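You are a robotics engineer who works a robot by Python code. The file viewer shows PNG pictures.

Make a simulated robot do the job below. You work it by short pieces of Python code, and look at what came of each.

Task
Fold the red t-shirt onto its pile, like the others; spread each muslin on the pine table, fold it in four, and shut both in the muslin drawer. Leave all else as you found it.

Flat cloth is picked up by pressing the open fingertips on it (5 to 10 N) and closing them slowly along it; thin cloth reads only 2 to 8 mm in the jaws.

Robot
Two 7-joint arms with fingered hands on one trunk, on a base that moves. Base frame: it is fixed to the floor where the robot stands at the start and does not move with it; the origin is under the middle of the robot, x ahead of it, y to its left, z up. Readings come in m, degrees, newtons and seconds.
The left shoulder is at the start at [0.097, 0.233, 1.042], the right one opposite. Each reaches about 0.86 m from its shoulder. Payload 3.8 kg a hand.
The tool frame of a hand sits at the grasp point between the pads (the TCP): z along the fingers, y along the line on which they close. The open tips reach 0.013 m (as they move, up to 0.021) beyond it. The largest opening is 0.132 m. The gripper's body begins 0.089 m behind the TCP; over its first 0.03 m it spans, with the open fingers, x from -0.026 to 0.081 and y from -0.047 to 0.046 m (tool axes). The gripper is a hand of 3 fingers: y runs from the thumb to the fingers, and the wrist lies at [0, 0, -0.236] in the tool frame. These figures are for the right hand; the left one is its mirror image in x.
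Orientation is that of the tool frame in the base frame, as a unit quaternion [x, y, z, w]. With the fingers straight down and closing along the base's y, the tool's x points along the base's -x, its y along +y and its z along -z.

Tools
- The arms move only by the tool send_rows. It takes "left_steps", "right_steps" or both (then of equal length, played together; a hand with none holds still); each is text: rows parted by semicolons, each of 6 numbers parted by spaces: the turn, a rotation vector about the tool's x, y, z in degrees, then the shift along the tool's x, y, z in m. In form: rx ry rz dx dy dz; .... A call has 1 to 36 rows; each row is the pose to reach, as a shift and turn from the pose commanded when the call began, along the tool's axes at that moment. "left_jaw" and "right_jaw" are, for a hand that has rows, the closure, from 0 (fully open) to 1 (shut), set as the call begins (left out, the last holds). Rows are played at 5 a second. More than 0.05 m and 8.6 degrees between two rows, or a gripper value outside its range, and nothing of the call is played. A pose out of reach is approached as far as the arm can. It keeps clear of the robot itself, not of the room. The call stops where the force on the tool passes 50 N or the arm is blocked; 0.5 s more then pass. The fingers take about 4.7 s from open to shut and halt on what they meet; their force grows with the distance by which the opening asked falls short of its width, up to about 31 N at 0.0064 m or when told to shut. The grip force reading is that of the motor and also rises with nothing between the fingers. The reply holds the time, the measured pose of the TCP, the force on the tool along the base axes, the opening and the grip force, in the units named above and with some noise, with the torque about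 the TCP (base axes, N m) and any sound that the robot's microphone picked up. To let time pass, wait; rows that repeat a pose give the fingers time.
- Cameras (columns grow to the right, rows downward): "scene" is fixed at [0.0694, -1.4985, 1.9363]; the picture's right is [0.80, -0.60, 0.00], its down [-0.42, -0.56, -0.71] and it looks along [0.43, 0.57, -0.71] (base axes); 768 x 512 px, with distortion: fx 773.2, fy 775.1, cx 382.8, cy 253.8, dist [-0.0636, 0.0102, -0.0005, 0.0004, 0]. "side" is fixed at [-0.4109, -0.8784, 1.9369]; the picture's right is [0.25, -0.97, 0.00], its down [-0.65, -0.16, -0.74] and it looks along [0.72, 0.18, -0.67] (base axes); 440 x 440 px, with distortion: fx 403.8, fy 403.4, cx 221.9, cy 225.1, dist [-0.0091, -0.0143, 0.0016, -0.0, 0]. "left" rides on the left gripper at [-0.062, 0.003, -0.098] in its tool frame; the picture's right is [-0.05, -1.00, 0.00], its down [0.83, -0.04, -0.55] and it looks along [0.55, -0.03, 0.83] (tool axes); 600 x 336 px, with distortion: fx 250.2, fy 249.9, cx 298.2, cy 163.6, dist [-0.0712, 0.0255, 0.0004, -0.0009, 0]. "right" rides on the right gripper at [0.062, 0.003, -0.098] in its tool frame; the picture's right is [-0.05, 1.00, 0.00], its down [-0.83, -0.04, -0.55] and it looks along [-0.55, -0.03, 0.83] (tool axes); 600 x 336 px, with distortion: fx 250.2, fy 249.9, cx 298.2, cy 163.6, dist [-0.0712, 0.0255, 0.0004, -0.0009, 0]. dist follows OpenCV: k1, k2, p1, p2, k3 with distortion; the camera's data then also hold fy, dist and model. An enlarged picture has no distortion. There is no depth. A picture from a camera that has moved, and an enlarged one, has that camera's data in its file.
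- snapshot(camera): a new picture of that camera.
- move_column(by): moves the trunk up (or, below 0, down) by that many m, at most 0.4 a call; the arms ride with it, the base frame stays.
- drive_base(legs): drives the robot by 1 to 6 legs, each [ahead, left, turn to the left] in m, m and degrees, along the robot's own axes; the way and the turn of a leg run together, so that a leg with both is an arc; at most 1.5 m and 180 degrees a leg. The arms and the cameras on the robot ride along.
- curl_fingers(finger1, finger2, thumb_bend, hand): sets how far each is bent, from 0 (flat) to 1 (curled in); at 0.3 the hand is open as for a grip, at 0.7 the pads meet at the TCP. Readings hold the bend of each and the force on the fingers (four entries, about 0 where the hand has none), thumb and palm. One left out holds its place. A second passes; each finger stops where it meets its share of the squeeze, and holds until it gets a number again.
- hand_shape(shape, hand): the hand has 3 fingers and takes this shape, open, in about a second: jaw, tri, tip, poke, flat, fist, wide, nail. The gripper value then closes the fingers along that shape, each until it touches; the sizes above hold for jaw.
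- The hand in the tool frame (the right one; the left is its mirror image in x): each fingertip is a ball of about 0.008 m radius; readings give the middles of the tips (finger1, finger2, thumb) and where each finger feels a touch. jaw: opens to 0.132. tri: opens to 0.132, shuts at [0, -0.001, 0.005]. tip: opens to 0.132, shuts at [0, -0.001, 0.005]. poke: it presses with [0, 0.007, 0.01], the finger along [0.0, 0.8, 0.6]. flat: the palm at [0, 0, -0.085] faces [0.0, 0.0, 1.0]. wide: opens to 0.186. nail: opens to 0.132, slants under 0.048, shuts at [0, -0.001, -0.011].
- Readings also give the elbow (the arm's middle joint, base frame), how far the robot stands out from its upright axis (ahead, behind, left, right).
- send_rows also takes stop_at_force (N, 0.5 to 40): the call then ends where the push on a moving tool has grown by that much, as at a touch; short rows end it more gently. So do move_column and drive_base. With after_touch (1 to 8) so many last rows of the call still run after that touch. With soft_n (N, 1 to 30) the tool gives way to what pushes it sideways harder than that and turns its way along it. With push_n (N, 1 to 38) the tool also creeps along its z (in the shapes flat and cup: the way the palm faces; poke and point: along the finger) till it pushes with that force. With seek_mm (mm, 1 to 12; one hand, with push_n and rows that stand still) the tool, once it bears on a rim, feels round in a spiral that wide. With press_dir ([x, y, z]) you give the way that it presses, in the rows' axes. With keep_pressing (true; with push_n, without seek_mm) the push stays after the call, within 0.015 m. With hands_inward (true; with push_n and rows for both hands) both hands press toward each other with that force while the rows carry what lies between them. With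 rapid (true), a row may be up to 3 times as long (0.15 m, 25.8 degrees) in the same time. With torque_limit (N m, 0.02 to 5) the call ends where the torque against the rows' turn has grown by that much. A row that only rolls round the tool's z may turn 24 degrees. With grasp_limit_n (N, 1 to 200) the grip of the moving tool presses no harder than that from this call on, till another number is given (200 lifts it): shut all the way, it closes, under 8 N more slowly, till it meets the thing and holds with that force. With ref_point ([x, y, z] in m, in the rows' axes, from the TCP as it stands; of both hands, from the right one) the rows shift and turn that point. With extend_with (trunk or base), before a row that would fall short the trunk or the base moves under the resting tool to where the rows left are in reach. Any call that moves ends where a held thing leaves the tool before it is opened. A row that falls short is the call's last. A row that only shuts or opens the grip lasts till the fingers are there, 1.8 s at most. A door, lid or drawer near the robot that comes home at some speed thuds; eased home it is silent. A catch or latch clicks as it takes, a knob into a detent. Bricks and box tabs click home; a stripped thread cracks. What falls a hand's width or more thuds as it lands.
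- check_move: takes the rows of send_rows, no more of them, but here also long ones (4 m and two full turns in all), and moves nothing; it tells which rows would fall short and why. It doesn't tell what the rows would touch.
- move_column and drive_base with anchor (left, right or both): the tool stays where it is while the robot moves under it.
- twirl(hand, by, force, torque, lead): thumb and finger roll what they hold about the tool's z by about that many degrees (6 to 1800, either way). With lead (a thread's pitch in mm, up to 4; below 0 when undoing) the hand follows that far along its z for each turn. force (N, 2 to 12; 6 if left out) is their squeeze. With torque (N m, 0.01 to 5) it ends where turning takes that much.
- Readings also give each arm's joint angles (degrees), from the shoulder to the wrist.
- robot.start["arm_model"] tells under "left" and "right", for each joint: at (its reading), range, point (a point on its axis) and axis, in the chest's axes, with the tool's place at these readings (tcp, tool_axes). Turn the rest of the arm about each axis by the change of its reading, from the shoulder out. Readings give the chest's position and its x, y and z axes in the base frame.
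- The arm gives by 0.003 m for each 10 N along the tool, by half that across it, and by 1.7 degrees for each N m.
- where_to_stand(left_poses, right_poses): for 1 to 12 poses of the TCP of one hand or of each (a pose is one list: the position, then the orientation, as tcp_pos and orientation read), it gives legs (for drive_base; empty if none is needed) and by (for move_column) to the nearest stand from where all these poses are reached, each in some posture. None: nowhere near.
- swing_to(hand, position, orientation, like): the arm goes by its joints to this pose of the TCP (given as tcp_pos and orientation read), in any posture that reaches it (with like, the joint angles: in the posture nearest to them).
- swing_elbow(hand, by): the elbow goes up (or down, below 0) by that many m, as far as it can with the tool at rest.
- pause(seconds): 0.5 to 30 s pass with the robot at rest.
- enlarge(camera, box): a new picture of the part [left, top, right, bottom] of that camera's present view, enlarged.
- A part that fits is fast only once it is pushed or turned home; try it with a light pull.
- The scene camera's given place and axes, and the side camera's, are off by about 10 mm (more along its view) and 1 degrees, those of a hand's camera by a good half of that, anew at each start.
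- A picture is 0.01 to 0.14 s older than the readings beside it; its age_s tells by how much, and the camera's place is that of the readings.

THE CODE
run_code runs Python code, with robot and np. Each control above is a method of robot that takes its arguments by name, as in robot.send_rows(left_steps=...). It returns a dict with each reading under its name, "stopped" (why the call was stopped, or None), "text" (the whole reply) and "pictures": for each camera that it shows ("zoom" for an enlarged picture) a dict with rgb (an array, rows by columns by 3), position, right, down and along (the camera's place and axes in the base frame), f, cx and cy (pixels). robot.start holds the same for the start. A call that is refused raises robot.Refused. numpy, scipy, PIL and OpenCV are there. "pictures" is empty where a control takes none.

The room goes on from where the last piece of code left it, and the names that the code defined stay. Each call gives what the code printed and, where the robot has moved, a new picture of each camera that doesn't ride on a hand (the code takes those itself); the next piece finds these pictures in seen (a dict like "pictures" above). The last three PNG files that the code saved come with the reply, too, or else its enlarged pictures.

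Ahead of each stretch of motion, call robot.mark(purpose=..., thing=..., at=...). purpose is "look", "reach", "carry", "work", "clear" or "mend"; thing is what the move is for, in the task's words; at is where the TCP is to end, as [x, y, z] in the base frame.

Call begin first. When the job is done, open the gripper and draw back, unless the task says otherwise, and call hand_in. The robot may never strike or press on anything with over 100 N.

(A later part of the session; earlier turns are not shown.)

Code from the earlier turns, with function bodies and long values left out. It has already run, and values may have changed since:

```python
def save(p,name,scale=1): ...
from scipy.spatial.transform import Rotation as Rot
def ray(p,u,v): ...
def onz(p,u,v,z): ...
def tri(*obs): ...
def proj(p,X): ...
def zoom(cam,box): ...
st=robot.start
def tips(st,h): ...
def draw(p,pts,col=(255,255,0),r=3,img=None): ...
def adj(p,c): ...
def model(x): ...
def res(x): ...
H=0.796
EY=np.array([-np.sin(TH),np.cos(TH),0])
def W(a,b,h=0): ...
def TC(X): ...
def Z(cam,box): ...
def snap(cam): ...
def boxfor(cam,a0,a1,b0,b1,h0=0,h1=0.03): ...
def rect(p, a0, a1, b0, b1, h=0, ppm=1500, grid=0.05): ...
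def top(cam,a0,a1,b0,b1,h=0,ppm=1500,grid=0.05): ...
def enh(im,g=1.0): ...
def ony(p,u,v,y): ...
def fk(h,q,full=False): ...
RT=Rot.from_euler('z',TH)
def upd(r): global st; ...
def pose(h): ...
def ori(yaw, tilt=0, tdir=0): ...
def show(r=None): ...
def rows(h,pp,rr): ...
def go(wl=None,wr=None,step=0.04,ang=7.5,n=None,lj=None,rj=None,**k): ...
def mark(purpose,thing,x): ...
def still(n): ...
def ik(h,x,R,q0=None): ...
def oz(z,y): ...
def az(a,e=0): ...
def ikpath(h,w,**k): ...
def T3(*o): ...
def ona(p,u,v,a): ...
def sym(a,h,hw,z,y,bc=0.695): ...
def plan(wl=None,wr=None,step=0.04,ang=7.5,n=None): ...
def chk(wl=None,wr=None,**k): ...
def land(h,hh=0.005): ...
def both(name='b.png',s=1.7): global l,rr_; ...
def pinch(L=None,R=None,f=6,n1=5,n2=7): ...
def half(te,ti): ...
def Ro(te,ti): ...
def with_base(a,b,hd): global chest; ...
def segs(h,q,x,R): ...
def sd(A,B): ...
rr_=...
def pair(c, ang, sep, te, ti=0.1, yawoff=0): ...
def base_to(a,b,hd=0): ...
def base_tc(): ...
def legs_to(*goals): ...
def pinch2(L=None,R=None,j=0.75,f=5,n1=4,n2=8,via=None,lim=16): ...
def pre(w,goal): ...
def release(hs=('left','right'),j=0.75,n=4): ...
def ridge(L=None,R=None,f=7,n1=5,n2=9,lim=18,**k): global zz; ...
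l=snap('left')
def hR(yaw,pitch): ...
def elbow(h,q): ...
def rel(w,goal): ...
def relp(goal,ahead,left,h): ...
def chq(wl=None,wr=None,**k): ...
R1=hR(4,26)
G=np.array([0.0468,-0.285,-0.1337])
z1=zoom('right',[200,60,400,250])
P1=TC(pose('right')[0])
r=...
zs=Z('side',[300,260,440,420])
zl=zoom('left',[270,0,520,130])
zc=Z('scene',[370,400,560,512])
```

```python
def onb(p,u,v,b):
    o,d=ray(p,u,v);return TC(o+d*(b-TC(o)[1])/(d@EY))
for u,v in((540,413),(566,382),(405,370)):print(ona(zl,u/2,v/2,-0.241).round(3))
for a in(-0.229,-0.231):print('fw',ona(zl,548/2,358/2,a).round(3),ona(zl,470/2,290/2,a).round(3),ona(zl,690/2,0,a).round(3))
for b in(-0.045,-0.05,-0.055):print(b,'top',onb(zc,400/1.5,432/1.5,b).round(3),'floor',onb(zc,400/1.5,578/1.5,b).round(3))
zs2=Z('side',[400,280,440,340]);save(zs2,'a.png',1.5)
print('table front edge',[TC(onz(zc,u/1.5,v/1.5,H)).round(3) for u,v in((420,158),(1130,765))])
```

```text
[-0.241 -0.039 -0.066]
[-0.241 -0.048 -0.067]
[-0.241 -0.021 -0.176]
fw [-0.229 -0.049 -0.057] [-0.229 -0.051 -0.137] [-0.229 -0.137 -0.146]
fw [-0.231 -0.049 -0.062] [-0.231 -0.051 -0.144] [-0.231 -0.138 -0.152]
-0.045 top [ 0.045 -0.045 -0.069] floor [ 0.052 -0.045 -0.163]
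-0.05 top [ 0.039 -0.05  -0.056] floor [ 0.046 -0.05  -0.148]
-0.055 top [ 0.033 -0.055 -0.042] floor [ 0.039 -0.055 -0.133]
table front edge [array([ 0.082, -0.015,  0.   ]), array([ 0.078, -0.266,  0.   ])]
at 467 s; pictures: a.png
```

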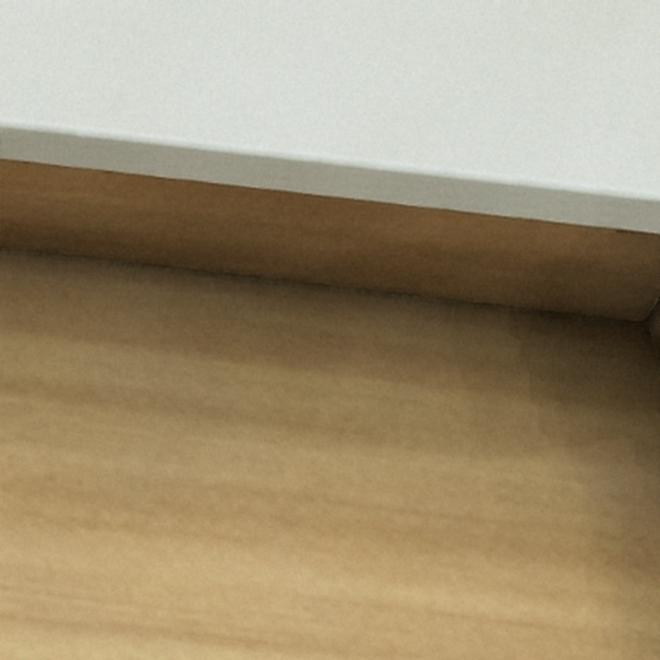

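```python
S1=(-0.33,0.22,0)
P=TC(pose('right')[0]);zg=az(4,-26)
hl=((0.160,0.108,0.105),ori(108));hr=((0.298,0.108,0.105),ori(288))
pl,pr=pre(hl,S1),pre(hr,S1);print(pl[0],pr[0])
wr=[(P-0.045*zg,None),((-0.325,-0.31,-0.02),ori(345,48,0)),((-0.25,-0.35,0.08),ori(300,22,-10)),pr]
PL=TC(pose('left')[0])
wl=[(PL+[-0.005,-0.01,0],None),((-0.165,-0.04,0.125),ori(42)),((-0.20,-0.13,0.115),ori(55)),pl]
ok=chk(wl,wr);print(ikpath('right',wr),ikpath('left',wl))
```

```text
[-0.2373 -0.2543  0.105 ] [-0.1298 -0.3408  0.105 ]
19 rows: every row is in reach
(array([ 112.,   40.,  -47.,   65., -104.,  112.,  -62.]), 0, 19) (array([141.,  25., -89.,  73., -67.,  85.,   4.]), 0, 8)
at 467 s; pictures: scene, side
```

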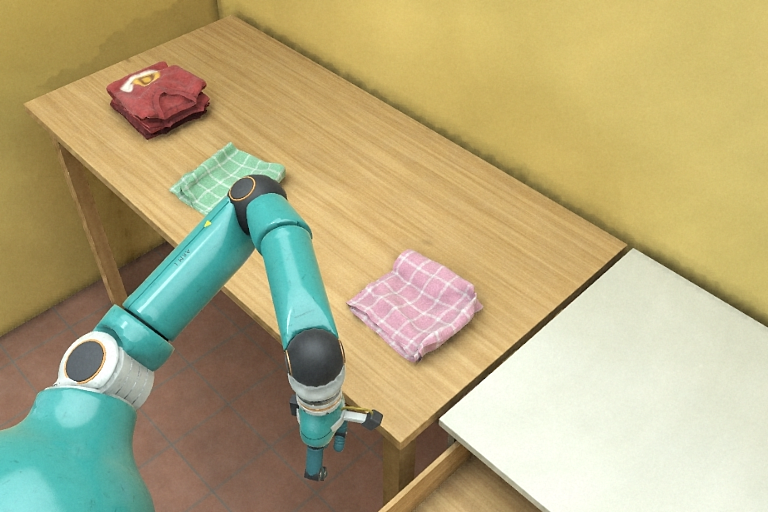

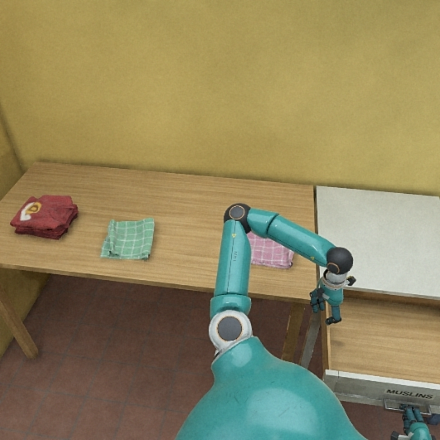

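```python
S1=(-0.31,0.26,-5)
pl,pr=pre(hl,S1),pre(hr,S1);wr[-1]=pr;wl[-1]=pl
wr[0]=(P+[-0.004,0,0.005]-0.045*zg,None)
if chk(wl,wr):
    mark('clear','muslin drawer',wr[0][0])
    r=go(None,[(P+[-0.004,0,0.005],None)],n=7,rj=0.66);show(r)
    r=go(wl,wr,lj=0.66,step=0.035);show(r)
    if not r['stopped']:
        mark('reach','pink muslin',hr[0])
        r=upd(robot.drive_base(legs=legs_to(S1)));show(r);print(base_tc())
both()
save(np.hstack([rect(l,0.10,0.37,0.03,0.22,0.025,2500,0.02),rect(rr_,0.10,0.37,0.03,0.22,0.025,2500,0.02)]),'a.png',1.2)
```

```text
18 rows: every row is in reach
left tc [-0.148  0.008  0.129] y [0.85 0.53 0.  ] z [ 0. -0. -1.] F [0.0, 0.4, 0.0] gap 0.0341 gf 0.0 q [138.0, 75.2, -83.7, 126.1, -66.1, 87.1, -29.5]
right tc [-0.287 -0.286 -0.134] y [0.44 0.03 0.9 ] z [ 0.89  0.06 -0.44] F [-4.2, 0.3, -1.7] gap 0.0466 gf 0.1 q [25.1, 64.6, -30.6, 121.4, -160.8, 15.2, -150.9]
t 470.9 base [-0.0552, -0.8969, -32.5] chest [-0.0146, -0.9222, 1.0313]
left tc [-0.242 -0.248  0.106] y [ 0.27  0.96 -0.  ] z [-0.  0. -1.] F [0.1, 0.4, 0.2] gap 0.046 gf 0.0 q [141.4, 25.5, -89.7, 75.4, -66.0, 84.1, 10.4]
right tc [-0.128 -0.324  0.107] y [-0.27 -0.96 -0.  ] z [ 0. -0. -1.] F [0.2, -0.1, 0.1] gap 0.0455 gf 0.0 q [118.9, 43.5, -62.3, 67.1, -91.3, 103.8, -63.0]
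t 475.8 base [-0.0552, -0.8969, -32.5] chest [-0.0147, -0.922, 1.0325]
left tc [0.163 0.108 0.106] y [-0.31  0.95  0.  ] z [-0. -0. -1.] F [-0.1, 0.3, 0.2] gap 0.046 gf 0.0 q [141.4, 25.5, -89.7, 75.4, -66.0, 84.1, 10.3]
right tc [0.299 0.108 0.107] y [ 0.31 -0.95  0.  ] z [ 0.  0. -1.] F [0.0, 0.0, -0.1] gap 0.0455 gf 0.1 q [118.9, 43.5, -62.3, 67.1, -91.3, 103.8, -63.0]
t 478.5 base [0.1682, -0.7488, 1.5] chest [0.2188, -0.7485, 1.0325]
(array([-0.31 ,  0.263]), np.float64(-4.8))
at 479 s; pictures: scene, side, b.png, a.png
```

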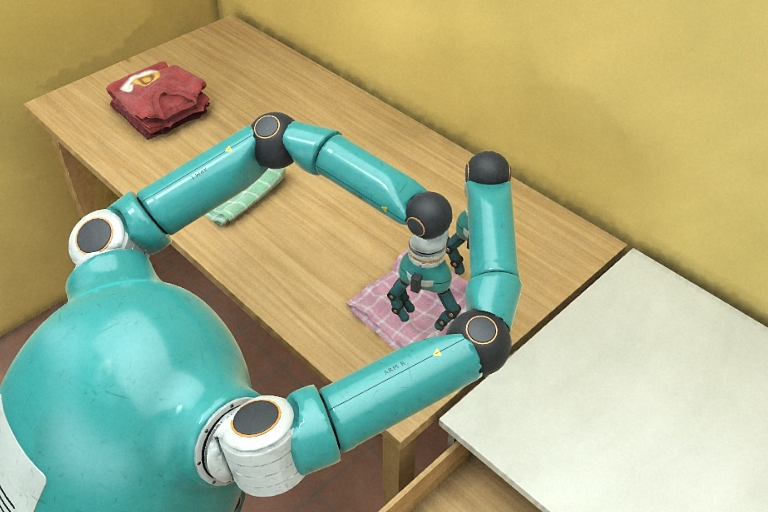

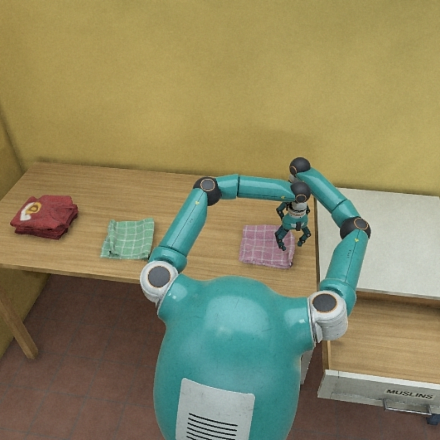

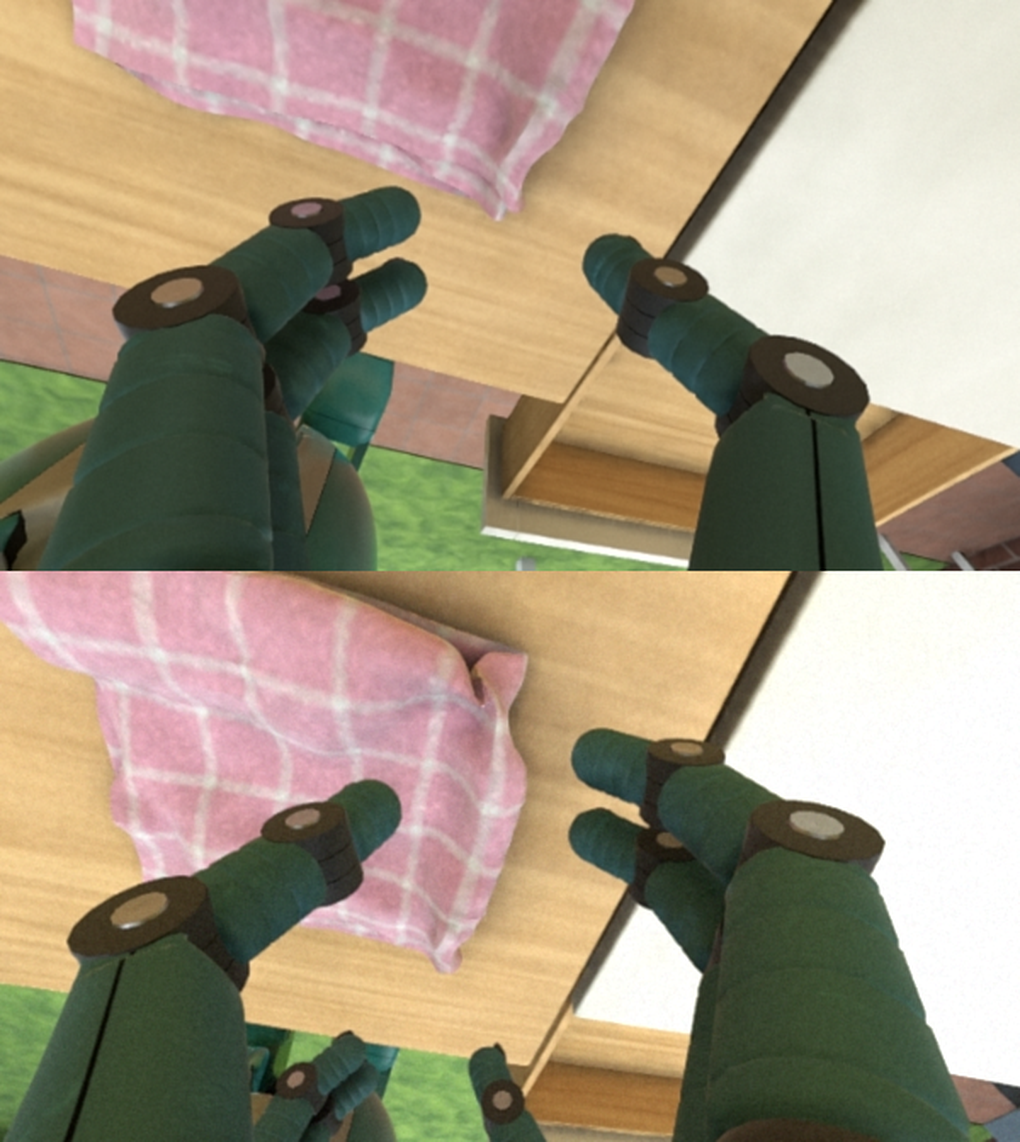

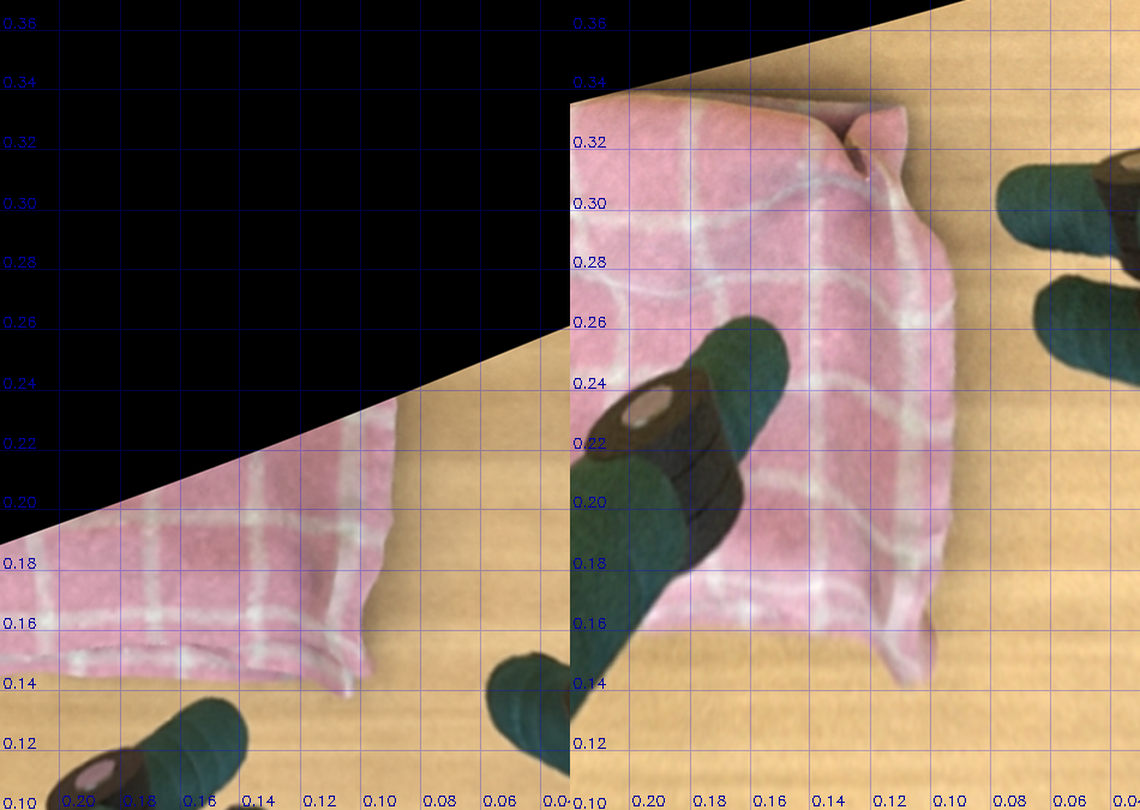

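```python
wl=[((0.166,0.109,0.05),ori(108)),((0.166,0.109,0.020),ori(108))]
wr=[((0.302,0.114,0.05),ori(288)),((0.302,0.114,0.020),ori(288))]
if chk(wl,wr):
    mark('reach','pink muslin',(0.302,0.114,0.017))
    ridge(wl,wr,f=4,n1=4)
both()
zs=Z('side',[230,205,320,285]);save(zs,'c.png',1.8)
```

```text
3 rows: every row is in reach
pressed [(array([0.166, 0.109, 0.018]), [0.1, 0.6, 4.7]), (array([0.302, 0.115, 0.016]), [0.1, 0.0, 3.0])]
left tc [0.167 0.108 0.019] y [-0.31  0.95 -0.  ] z [ 0. -0. -1.] F [1.0, -0.6, 5.3] gap 0.0 gf 18.2 q [134.1, 23.4, -93.7, 77.6, -72.4, 76.3, 12.3]
right tc [0.302 0.114 0.016] y [ 0.31 -0.95 -0.  ] z [ 0.  0. -1.] F [-0.8, -0.6, 4.9] gap 0.0013 gf 18.1 q [111.0, 41.9, -65.0, 69.0, -95.4, 95.4, -62.3]
t 485.7 base [0.1683, -0.7486, 1.5] chest [0.2181, -0.7485, 1.0325]
[[-0.0113, 0.0048, 0.0052], [0.0108, 0.0028, 0.0043], [-0.0004, -0.0138, 0.0041]]
[[0.0116, 0.001, 0.0051], [-0.0123, 0.004, 0.0059], [-0.0004, -0.0153, 0.0043]]
at 486 s; pictures: scene, side, a.png, b.png, c.png
```

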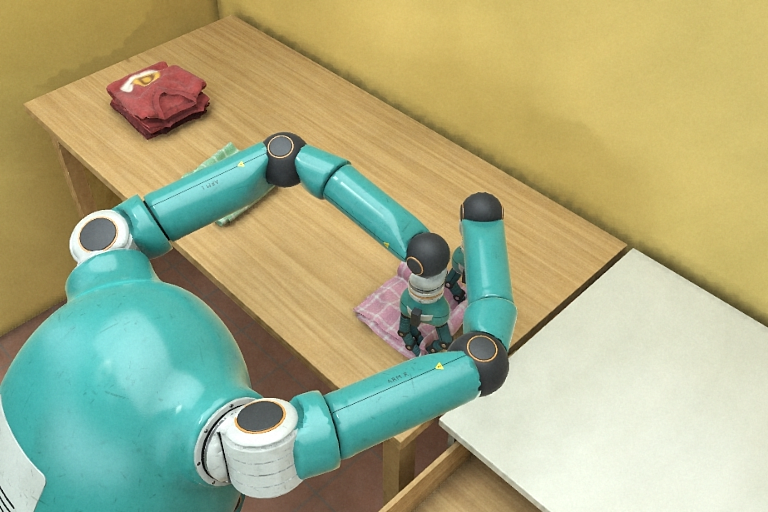

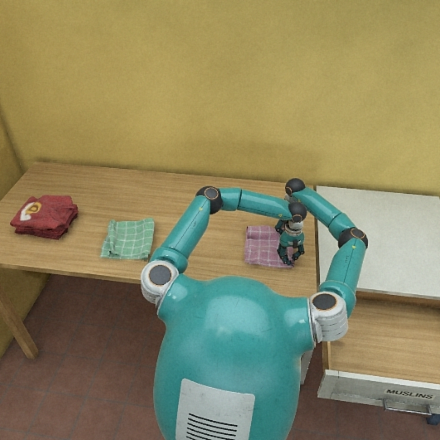

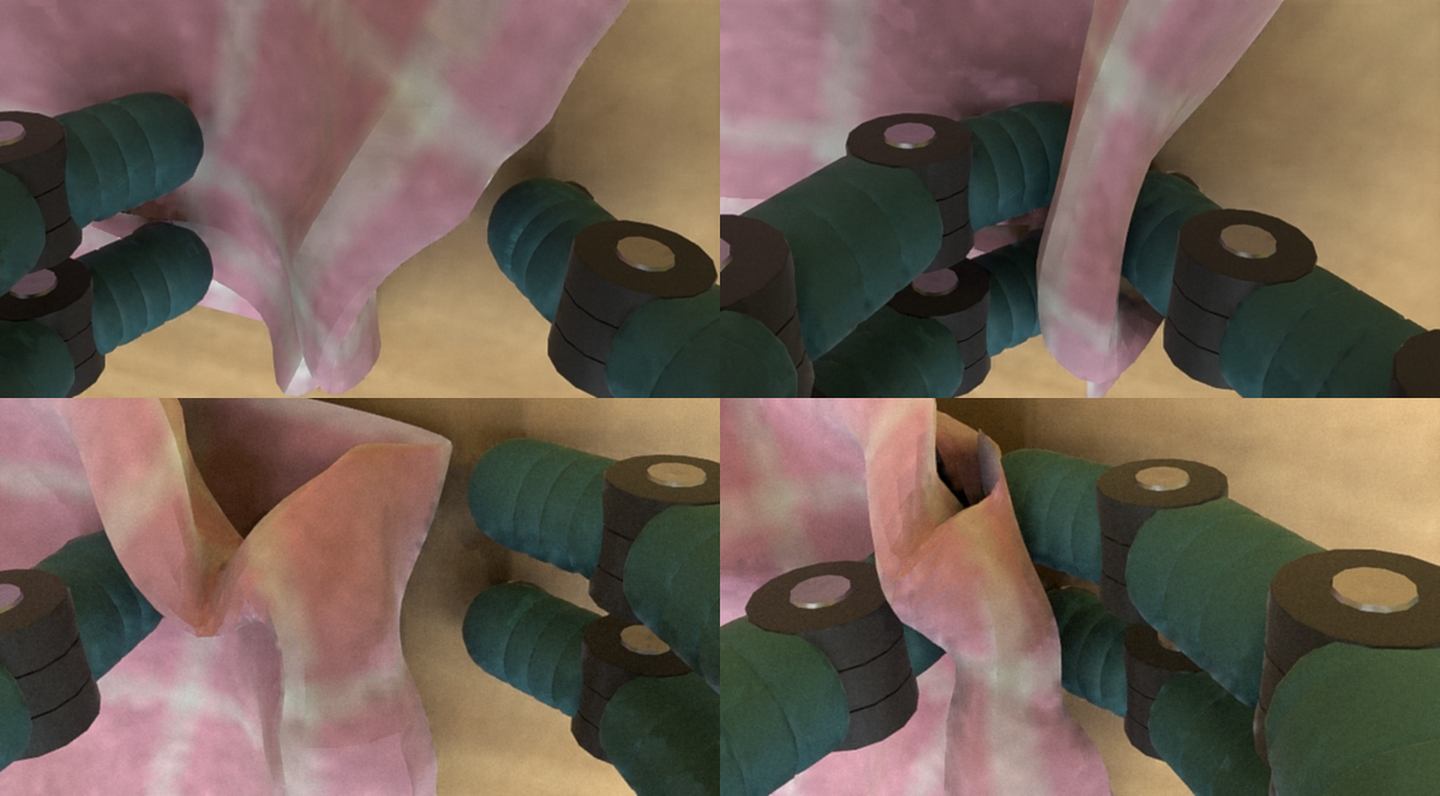

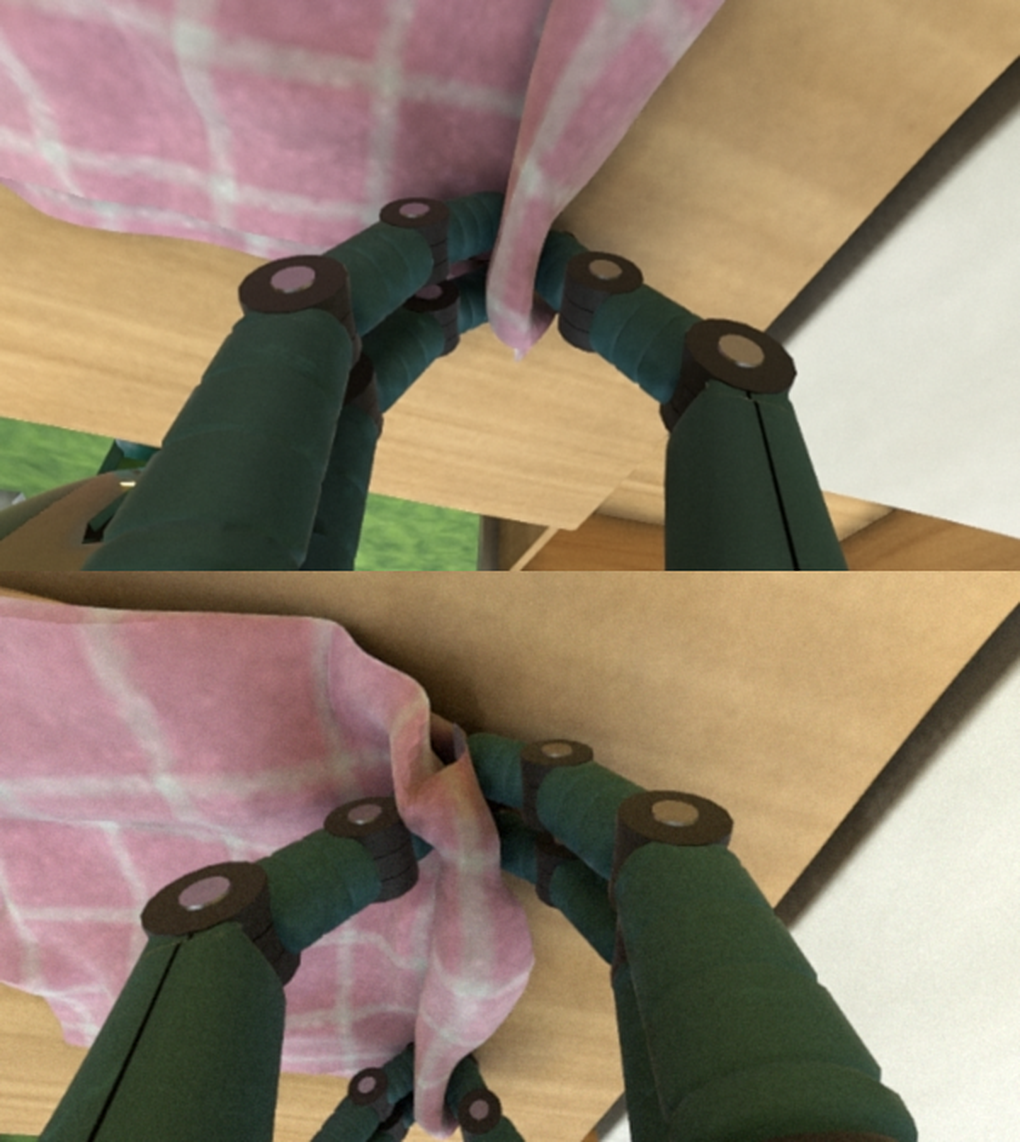

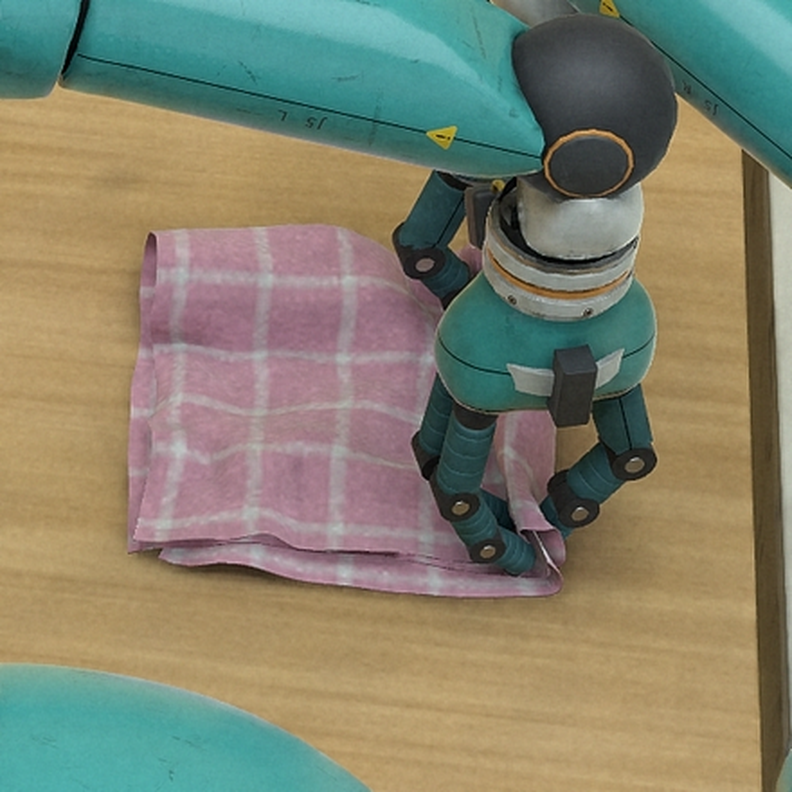

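```python
path=[(0,0.115,0.06),(0,0.15,0.135),(-0.015,0.20,0.215)]
wl=[((0.167+da,b-0.003,h),ori(108)) for da,b,h in path]
wr=[((0.302+da,b+0.003,h),ori(288)) for da,b,h in path]
if chk(wl,wr):
    mark('carry','pink muslin',(-0.15,-0.46,-0.125))
    r=go(wl,wr,step=0.02);show(r)
both()
zs=Z('side',[215,175,315,275]);save(zs,'a.png',1.8)
zc=Z('scene',[320,170,490,350]);save(zc,'c.png',1.5)
```

```text
6 rows: every row is in reach
left tc [0.151 0.197 0.213] y [-0.32  0.95  0.01] z [-0.    0.01 -1.  ] F [-0.1, 0.4, -0.2] gap 0.0 gf 17.8 q [148.3, 41.9, -84.6, 86.8, -60.0, 93.8, 10.3]
right tc [0.287 0.203 0.212] y [ 0.31 -0.95  0.01] z [-0.   -0.01 -1.  ] F [-0.2, -0.5, -0.6] gap 0.0013 gf 17.6 q [137.8, 30.7, -72.7, 49.2, -79.3, 107.1, -62.0]
t 488.7 base [0.1683, -0.7486, 1.5] chest [0.2184, -0.7484, 1.0335]
at 490 s; pictures: scene, side, b.png, a.png, c.png
```

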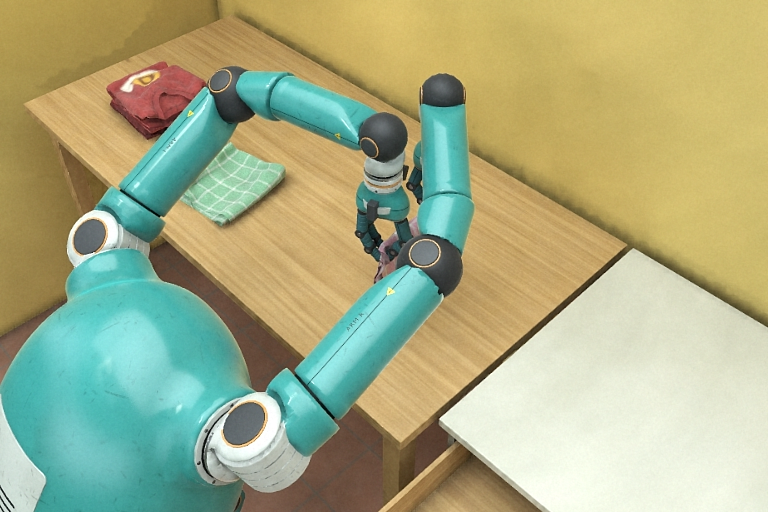

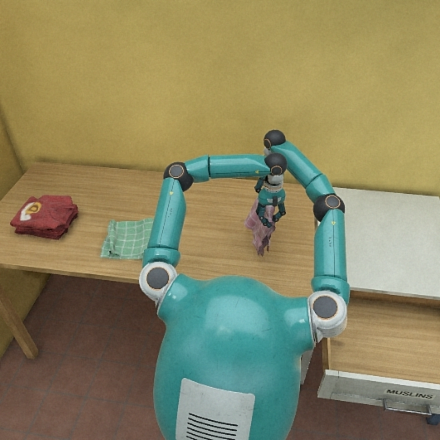

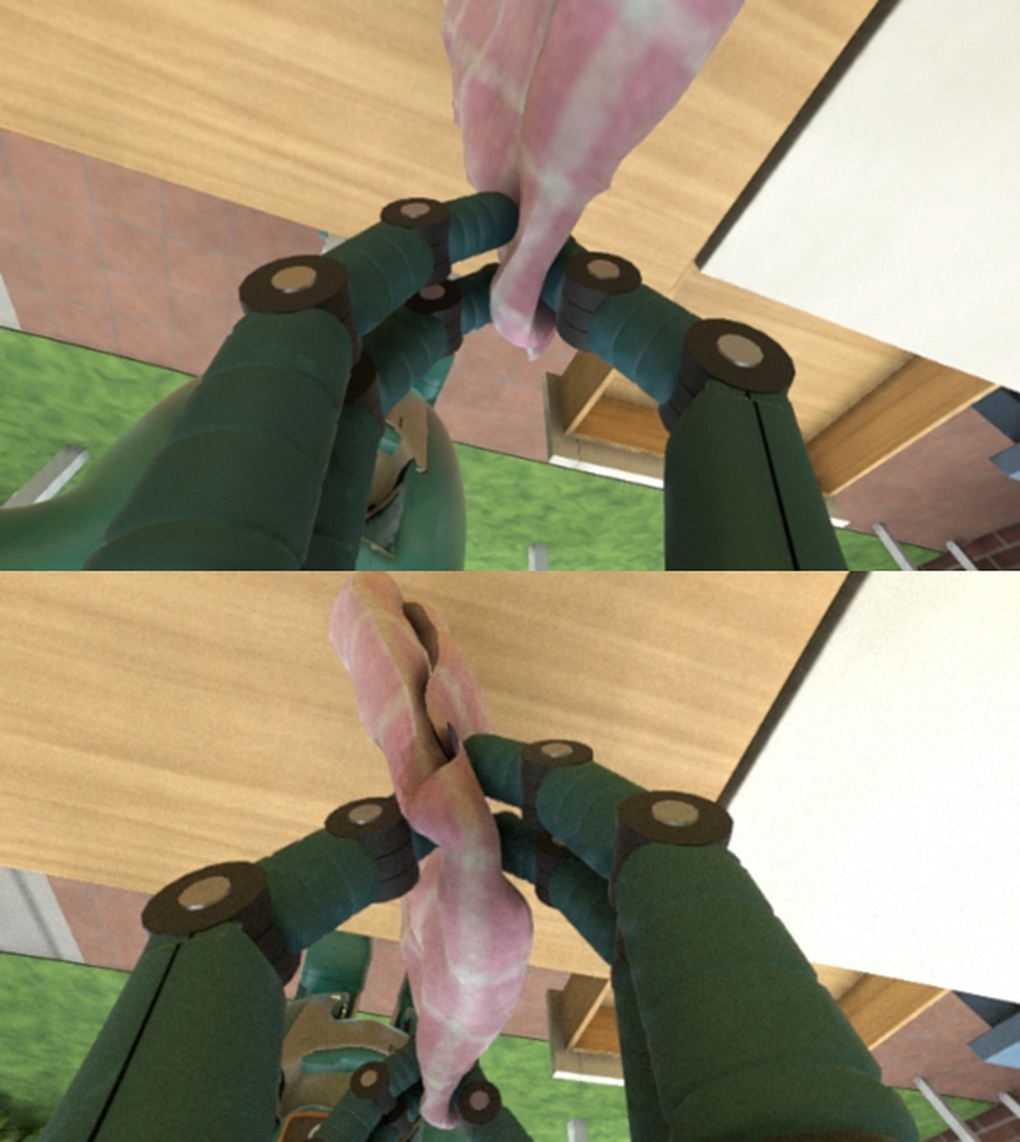

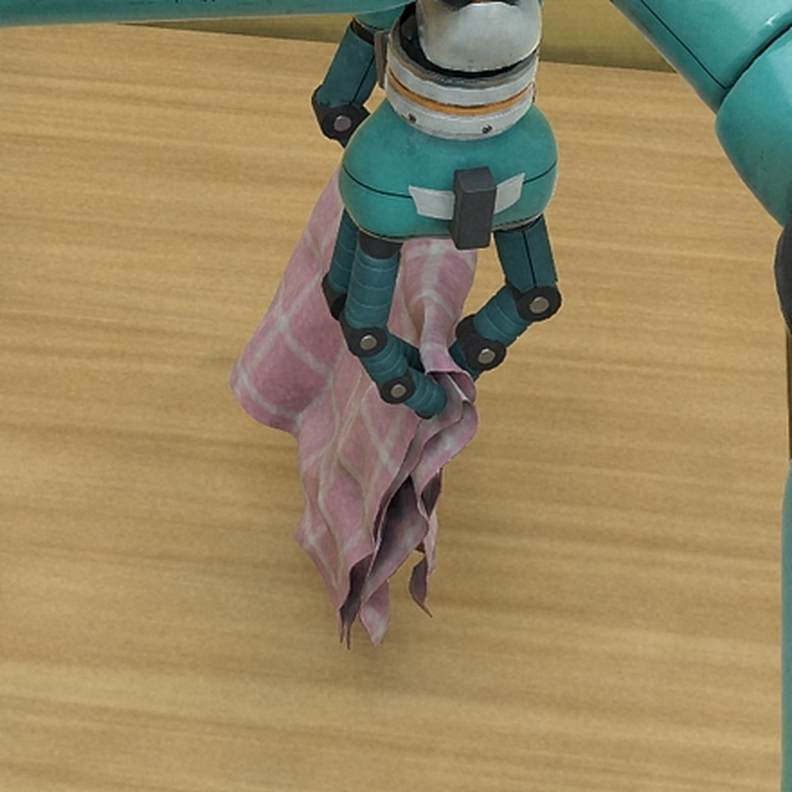

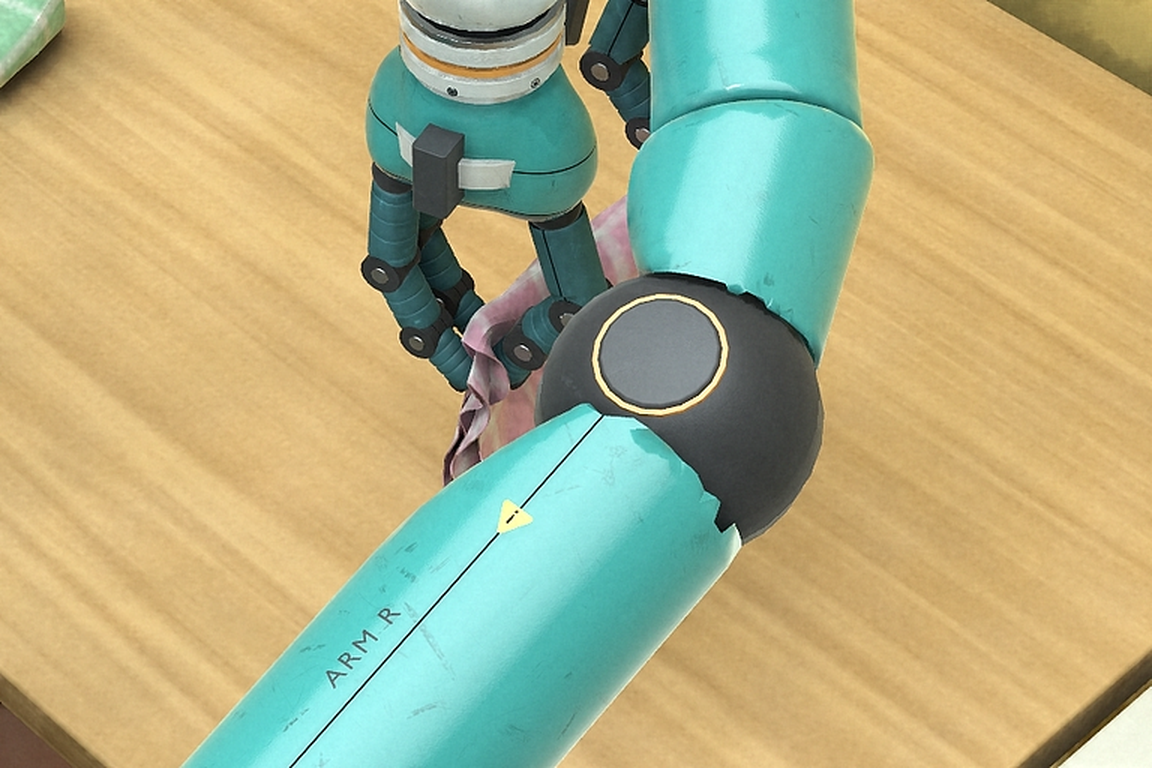

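```python
print('right wall',[TC(onz(l,u/1.7,v/1.7,H-0.155)).round(3) for u,v in((918,357),(810,458))],[TC(onz(l,u/1.7,v/1.7,H-0.064)).round(3) for u,v in((990,386),(828,492))])
def pair_init():
    global PA
    (Pl,Rl),(Pr,Rr)=pose('left'),pose('right');xl,xr=TC(Pl),TC(Pr);c=(xl+xr)/2;d=xr-xl
    PA=dict(c=c,phi=np.degrees(np.arctan2(d[1],d[0])),ol=xl-c,orr=xr-c,Rl=RT.inv()*Rl,Rr=RT.inv()*Rr);print(PA['c'].round(3),round(PA['phi'],1),np.linalg.norm(d).round(4))
def pair(c,phi,tilt=0):
    # spine from left to right hand at table angle phi; fingers lean by tilt toward phi+90
    Q=Rot.from_euler('z',phi-PA['phi'],degrees=True);T=Rot.from_rotvec(np.cross([0,0,-1.],az(phi+90))*np.radians(tilt))
    return (np.array(c)+Q.apply(PA['ol']),RT*T*Q*PA['Rl']),(np.array(c)+Q.apply(PA['orr']),RT*T*Q*PA['Rr'])
def pw(pts):
    o=[pair(*p) for p in pts];return [x[0] for x in o],[x[1] for x in o]
pair_init()
S2=(-0.52,-0.36,0)
hov=pair((-0.03,-0.392,0.215),-90,0);pl,pr=pre(hov[0],S2),pre(hov[1],S2);cg=(pl[0]+pr[0])/2;pg=-90+base_tc()[1]-S2[2];print(cg,pg)
wl,wr=pw([(PA['c']+(cg-PA['c'])*t,PA['phi']+(pg-PA['phi'])*t) for t in np.linspace(0,1,9)[1:]])
lay=[((-0.015,-0.392,0.14),-90,0),((0.025,-0.392,0.04),-90,0),((-0.02,-0.392,0.005),-90,3),((-0.07,-0.392,-0.04),-90,6),((-0.145,-0.392,-0.123),-90,8)]
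ll,lr=pw(lay)
print(chq(wl+rel(ll,S2),wr+rel(lr,S2)));print(ikpath('left',wl+rel(ll,S2)),ikpath('right',wr+rel(lr,S2)))
print(legs_to((-0.52,0.13,-2),S2))
```

```text
right wall [array([ 0.021, -0.547, -0.155]), array([-0.251, -0.584, -0.155])] [array([ 0.055, -0.535, -0.064]), array([-0.226, -0.531, -0.064])]
[0.219 0.2   0.212] 2.5 0.1361
[0.1756 0.1901 0.215 ] -94.8
every row is in reach
(array([ 106.,   43.,  -92.,  125., -117.,   79.,  -53.]), 0, 25) (array([ 106.,   54.,  -95.,  131., -118.,   75.,   90.]), 0, 25)
[[-0.20138853322671035, -0.14526578861146944, 2.8139949023416726], [0.00855211333477221, -0.48995024481100624, 2.0]]
at 490 s; pictures: scene, side
```

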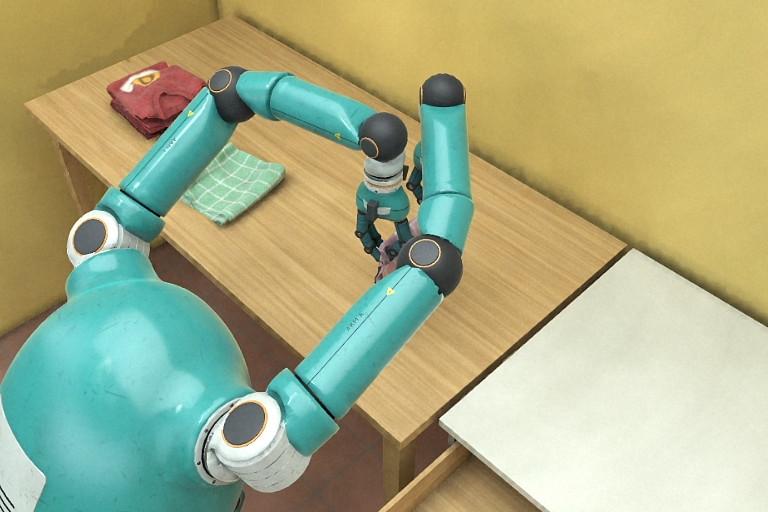

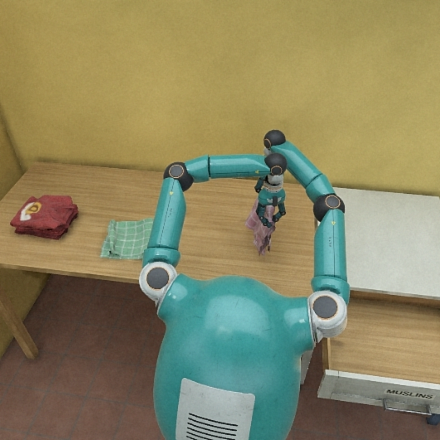

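```python
S2=(-0.545,-0.37,0)
hov=pair((-0.035,-0.40,0.215),-90,0);pl,pr=pre(hov[0],S2),pre(hov[1],S2);cg=(pl[0]+pr[0])/2;pg=-90+base_tc()[1]-S2[2]
wl,wr=pw([(PA['c']+(cg-PA['c'])*t,PA['phi']+(pg-PA['phi'])*t) for t in np.linspace(0,1,9)[1:]])
if chk(wl,wr):
    r=go(wl,wr,ang=6.5);show(r)
    if not r['stopped']:
        r=upd(robot.drive_base(legs=legs_to((-0.545,0.12,-3),S2)));show(r);print(base_tc())
both()
zs=Z('side',[320,200,440,330]);save(zs,'a.png',2)
```

```text
13 rows: every row is in reach
left tc [0.202 0.257 0.215] y [0.98 0.19 0.01] z [ 0.01 -0.   -1.  ] F [-0.2, 0.4, 0.2] gap 0.0 gf 17.9 q [137.6, 48.3, -72.6, 85.2, -69.9, 103.2, -93.4]
right tc [0.19  0.123 0.214] y [-0.98 -0.19  0.01] z [-0.01  0.   -1.  ] F [-0.2, -0.3, -0.3] gap 0.0015 gf 17.5 q [141.8, 57.2, -81.6, 89.5, -64.5, 99.2, 48.9]
t 493.6 base [0.1683, -0.7486, 1.5] chest [0.2183, -0.7486, 1.0336]
left tc [-0.04  -0.321  0.215] y [0.96 0.27 0.01] z [ 0.01 -0.   -1.  ] F [-0.3, 0.3, -0.2] gap 0.0 gf 17.7 q [137.6, 48.4, -72.6, 85.3, -69.8, 103.1, -93.1]
right tc [-0.04  -0.457  0.215] y [-0.96 -0.26  0.  ] z [-0.  0. -1.] F [0.0, -0.2, -0.2] gap 0.0015 gf 18.5 q [141.8, 57.5, -81.5, 89.6, -64.4, 99.0, 49.2]
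t 499.8 base [-0.0002, -1.3961, 6.0] chest [0.0483, -1.3884, 1.0335]
(array([-0.549, -0.362]), np.float64(-0.3))
at 500 s; pictures: scene, side, b.png, a.png
```

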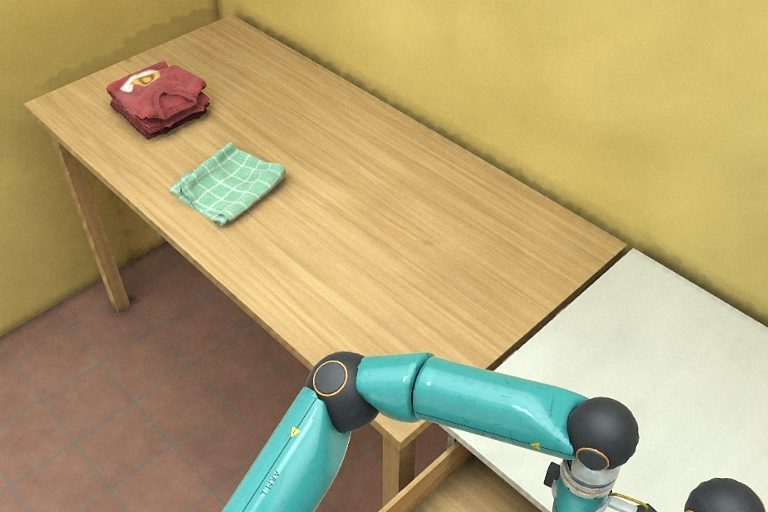

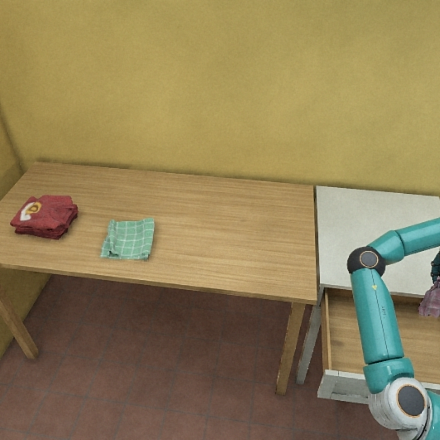

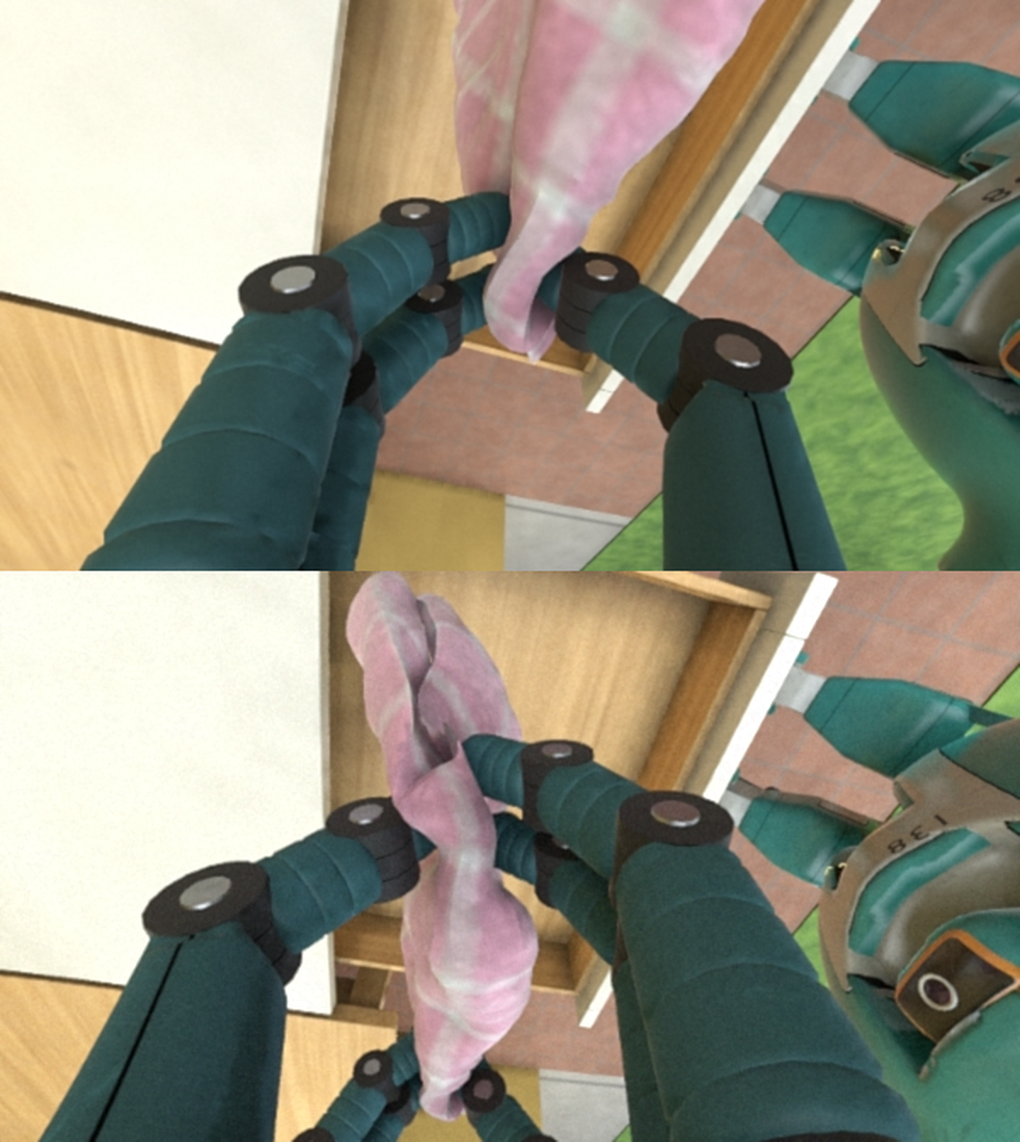

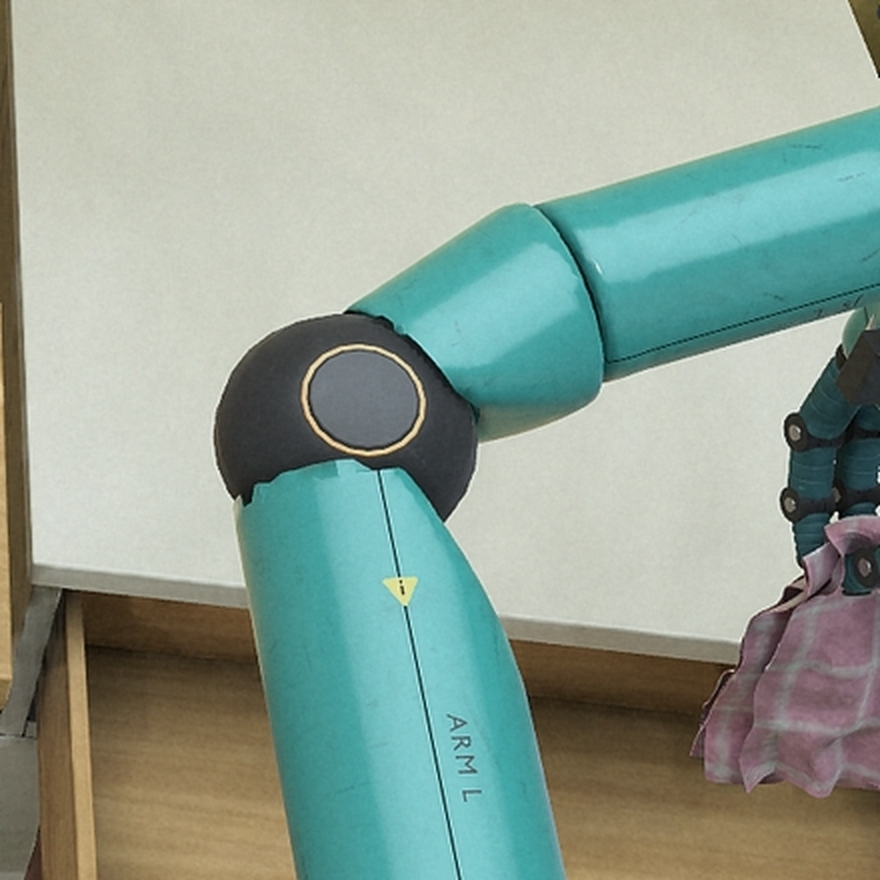

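```python
f=lambda p,u,v,h:TC(onz(p,u/1.7,v/1.7,H+h)).round(3)
print('wall top inner FR',f(rr_,755,610-571,-0.064),'floor FR',f(rr_,711,603-571,-0.155),'wall',f(rr_,600,580-571,-0.064),'panel',f(rr_,817,573-571,-0.025),f(rr_,838,578-571,-0.025))
print('table edge',f(rr_,320,600-571,0),f(rr_,322,800-571,0),f(l,338,5,0),f(l,318,240,0))
print('panel L',f(l,587,410,-0.025),f(l,600,413,-0.025))
print('cloth corner',f(rr_,375,575-571,0.04),f(rr_,348,625-571,0.04),f(rr_,430,596-571,0.04))
for u,v in((693,752),(745,790),(818,797)):print([ona(zs,u/2,v/2,a).round(3) for a in(-0.04,-0.02,0.0)])
print(TC(np.array([0,0,0.])),st['left_wrist_force'])
```

```text
wall top inner FR [-0.227 -0.539 -0.064] floor FR [-0.229 -0.538 -0.155] wall [-0.099 -0.529 -0.064] panel [-0.237 -0.567 -0.025] [-0.253 -0.568 -0.025]
table edge [ 0.087 -0.478  0.   ] [ 0.087 -0.329  0.   ] [ 0.083 -0.345  0.   ] [ 0.078 -0.167  0.   ]
panel L [-0.245 -0.018 -0.025] [-0.262 -0.018 -0.025]
cloth corner [ 0.043 -0.502  0.04 ] [ 0.057 -0.474  0.04 ] [ 0.012 -0.498  0.04 ]
[array([-0.04 , -0.313,  0.056]), array([-0.02 , -0.325,  0.031]), array([ 0.   , -0.337,  0.006])]
[array([-0.04 , -0.345,  0.031]), array([-0.02 , -0.357,  0.006]), array([-0.  , -0.37, -0.02])]
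[array([-0.04 , -0.378,  0.033]), array([-0.02 , -0.391,  0.007]), array([ 0.   , -0.405, -0.019])]
[-0.3953  1.0256 -0.796 ] [-0.3, 0.3, -0.2]
at 500 s; pictures: none, as the robot has not moved
```

```python
bb=-0.397
lay=[((-0.035,bb,0.16),-90,0),((-0.012,bb,0.095),-90,0),((0.022,bb,0.042),-90,0),((-0.02,bb,0.012),-90,2),((-0.07,bb,-0.032),-90,5),((-0.117,bb,-0.088),-90,8),((-0.145,bb,-0.122),-90,9)]
wl,wr=pw(lay)
if chk(wl,wr):
    r=go(wl,wr,step=0.02);show(r)
both()
zs=Z('side',[340,280,440,380]);save(zs,'a.png',2)
save(np.hstack([rect(l,-0.26,0.12,-0.56,-0.22,-0.14,1600,0.05),rect(rr_,-0.26,0.12,-0.56,-0.22,-0.14,1600,0.05)]),'c.png',1.2)
```

```text
11 rows: every row is in reach
left tc [-0.145 -0.329 -0.122] y [0.95 0.27 0.16] z [ 0.17  0.   -0.99] F [-0.1, 0.4, 0.4] gap 0.0 gf 18.6 q [108.6, 42.7, -93.1, 120.5, -115.3, 76.6, -56.8]
right tc [-0.145 -0.464 -0.122] y [-0.95 -0.27 -0.14] z [ 0.15  0.   -0.99] F [0.0, 0.0, 0.3] gap 0.0015 gf 17.8 q [110.8, 55.3, -99.5, 127.1, -115.8, 69.2, 87.1]
t 505.2 base [-0.0001, -1.396, 6.0] chest [0.0487, -1.3884, 1.0336]
at 505 s; pictures: scene, side, b.png, a.png, c.png
```

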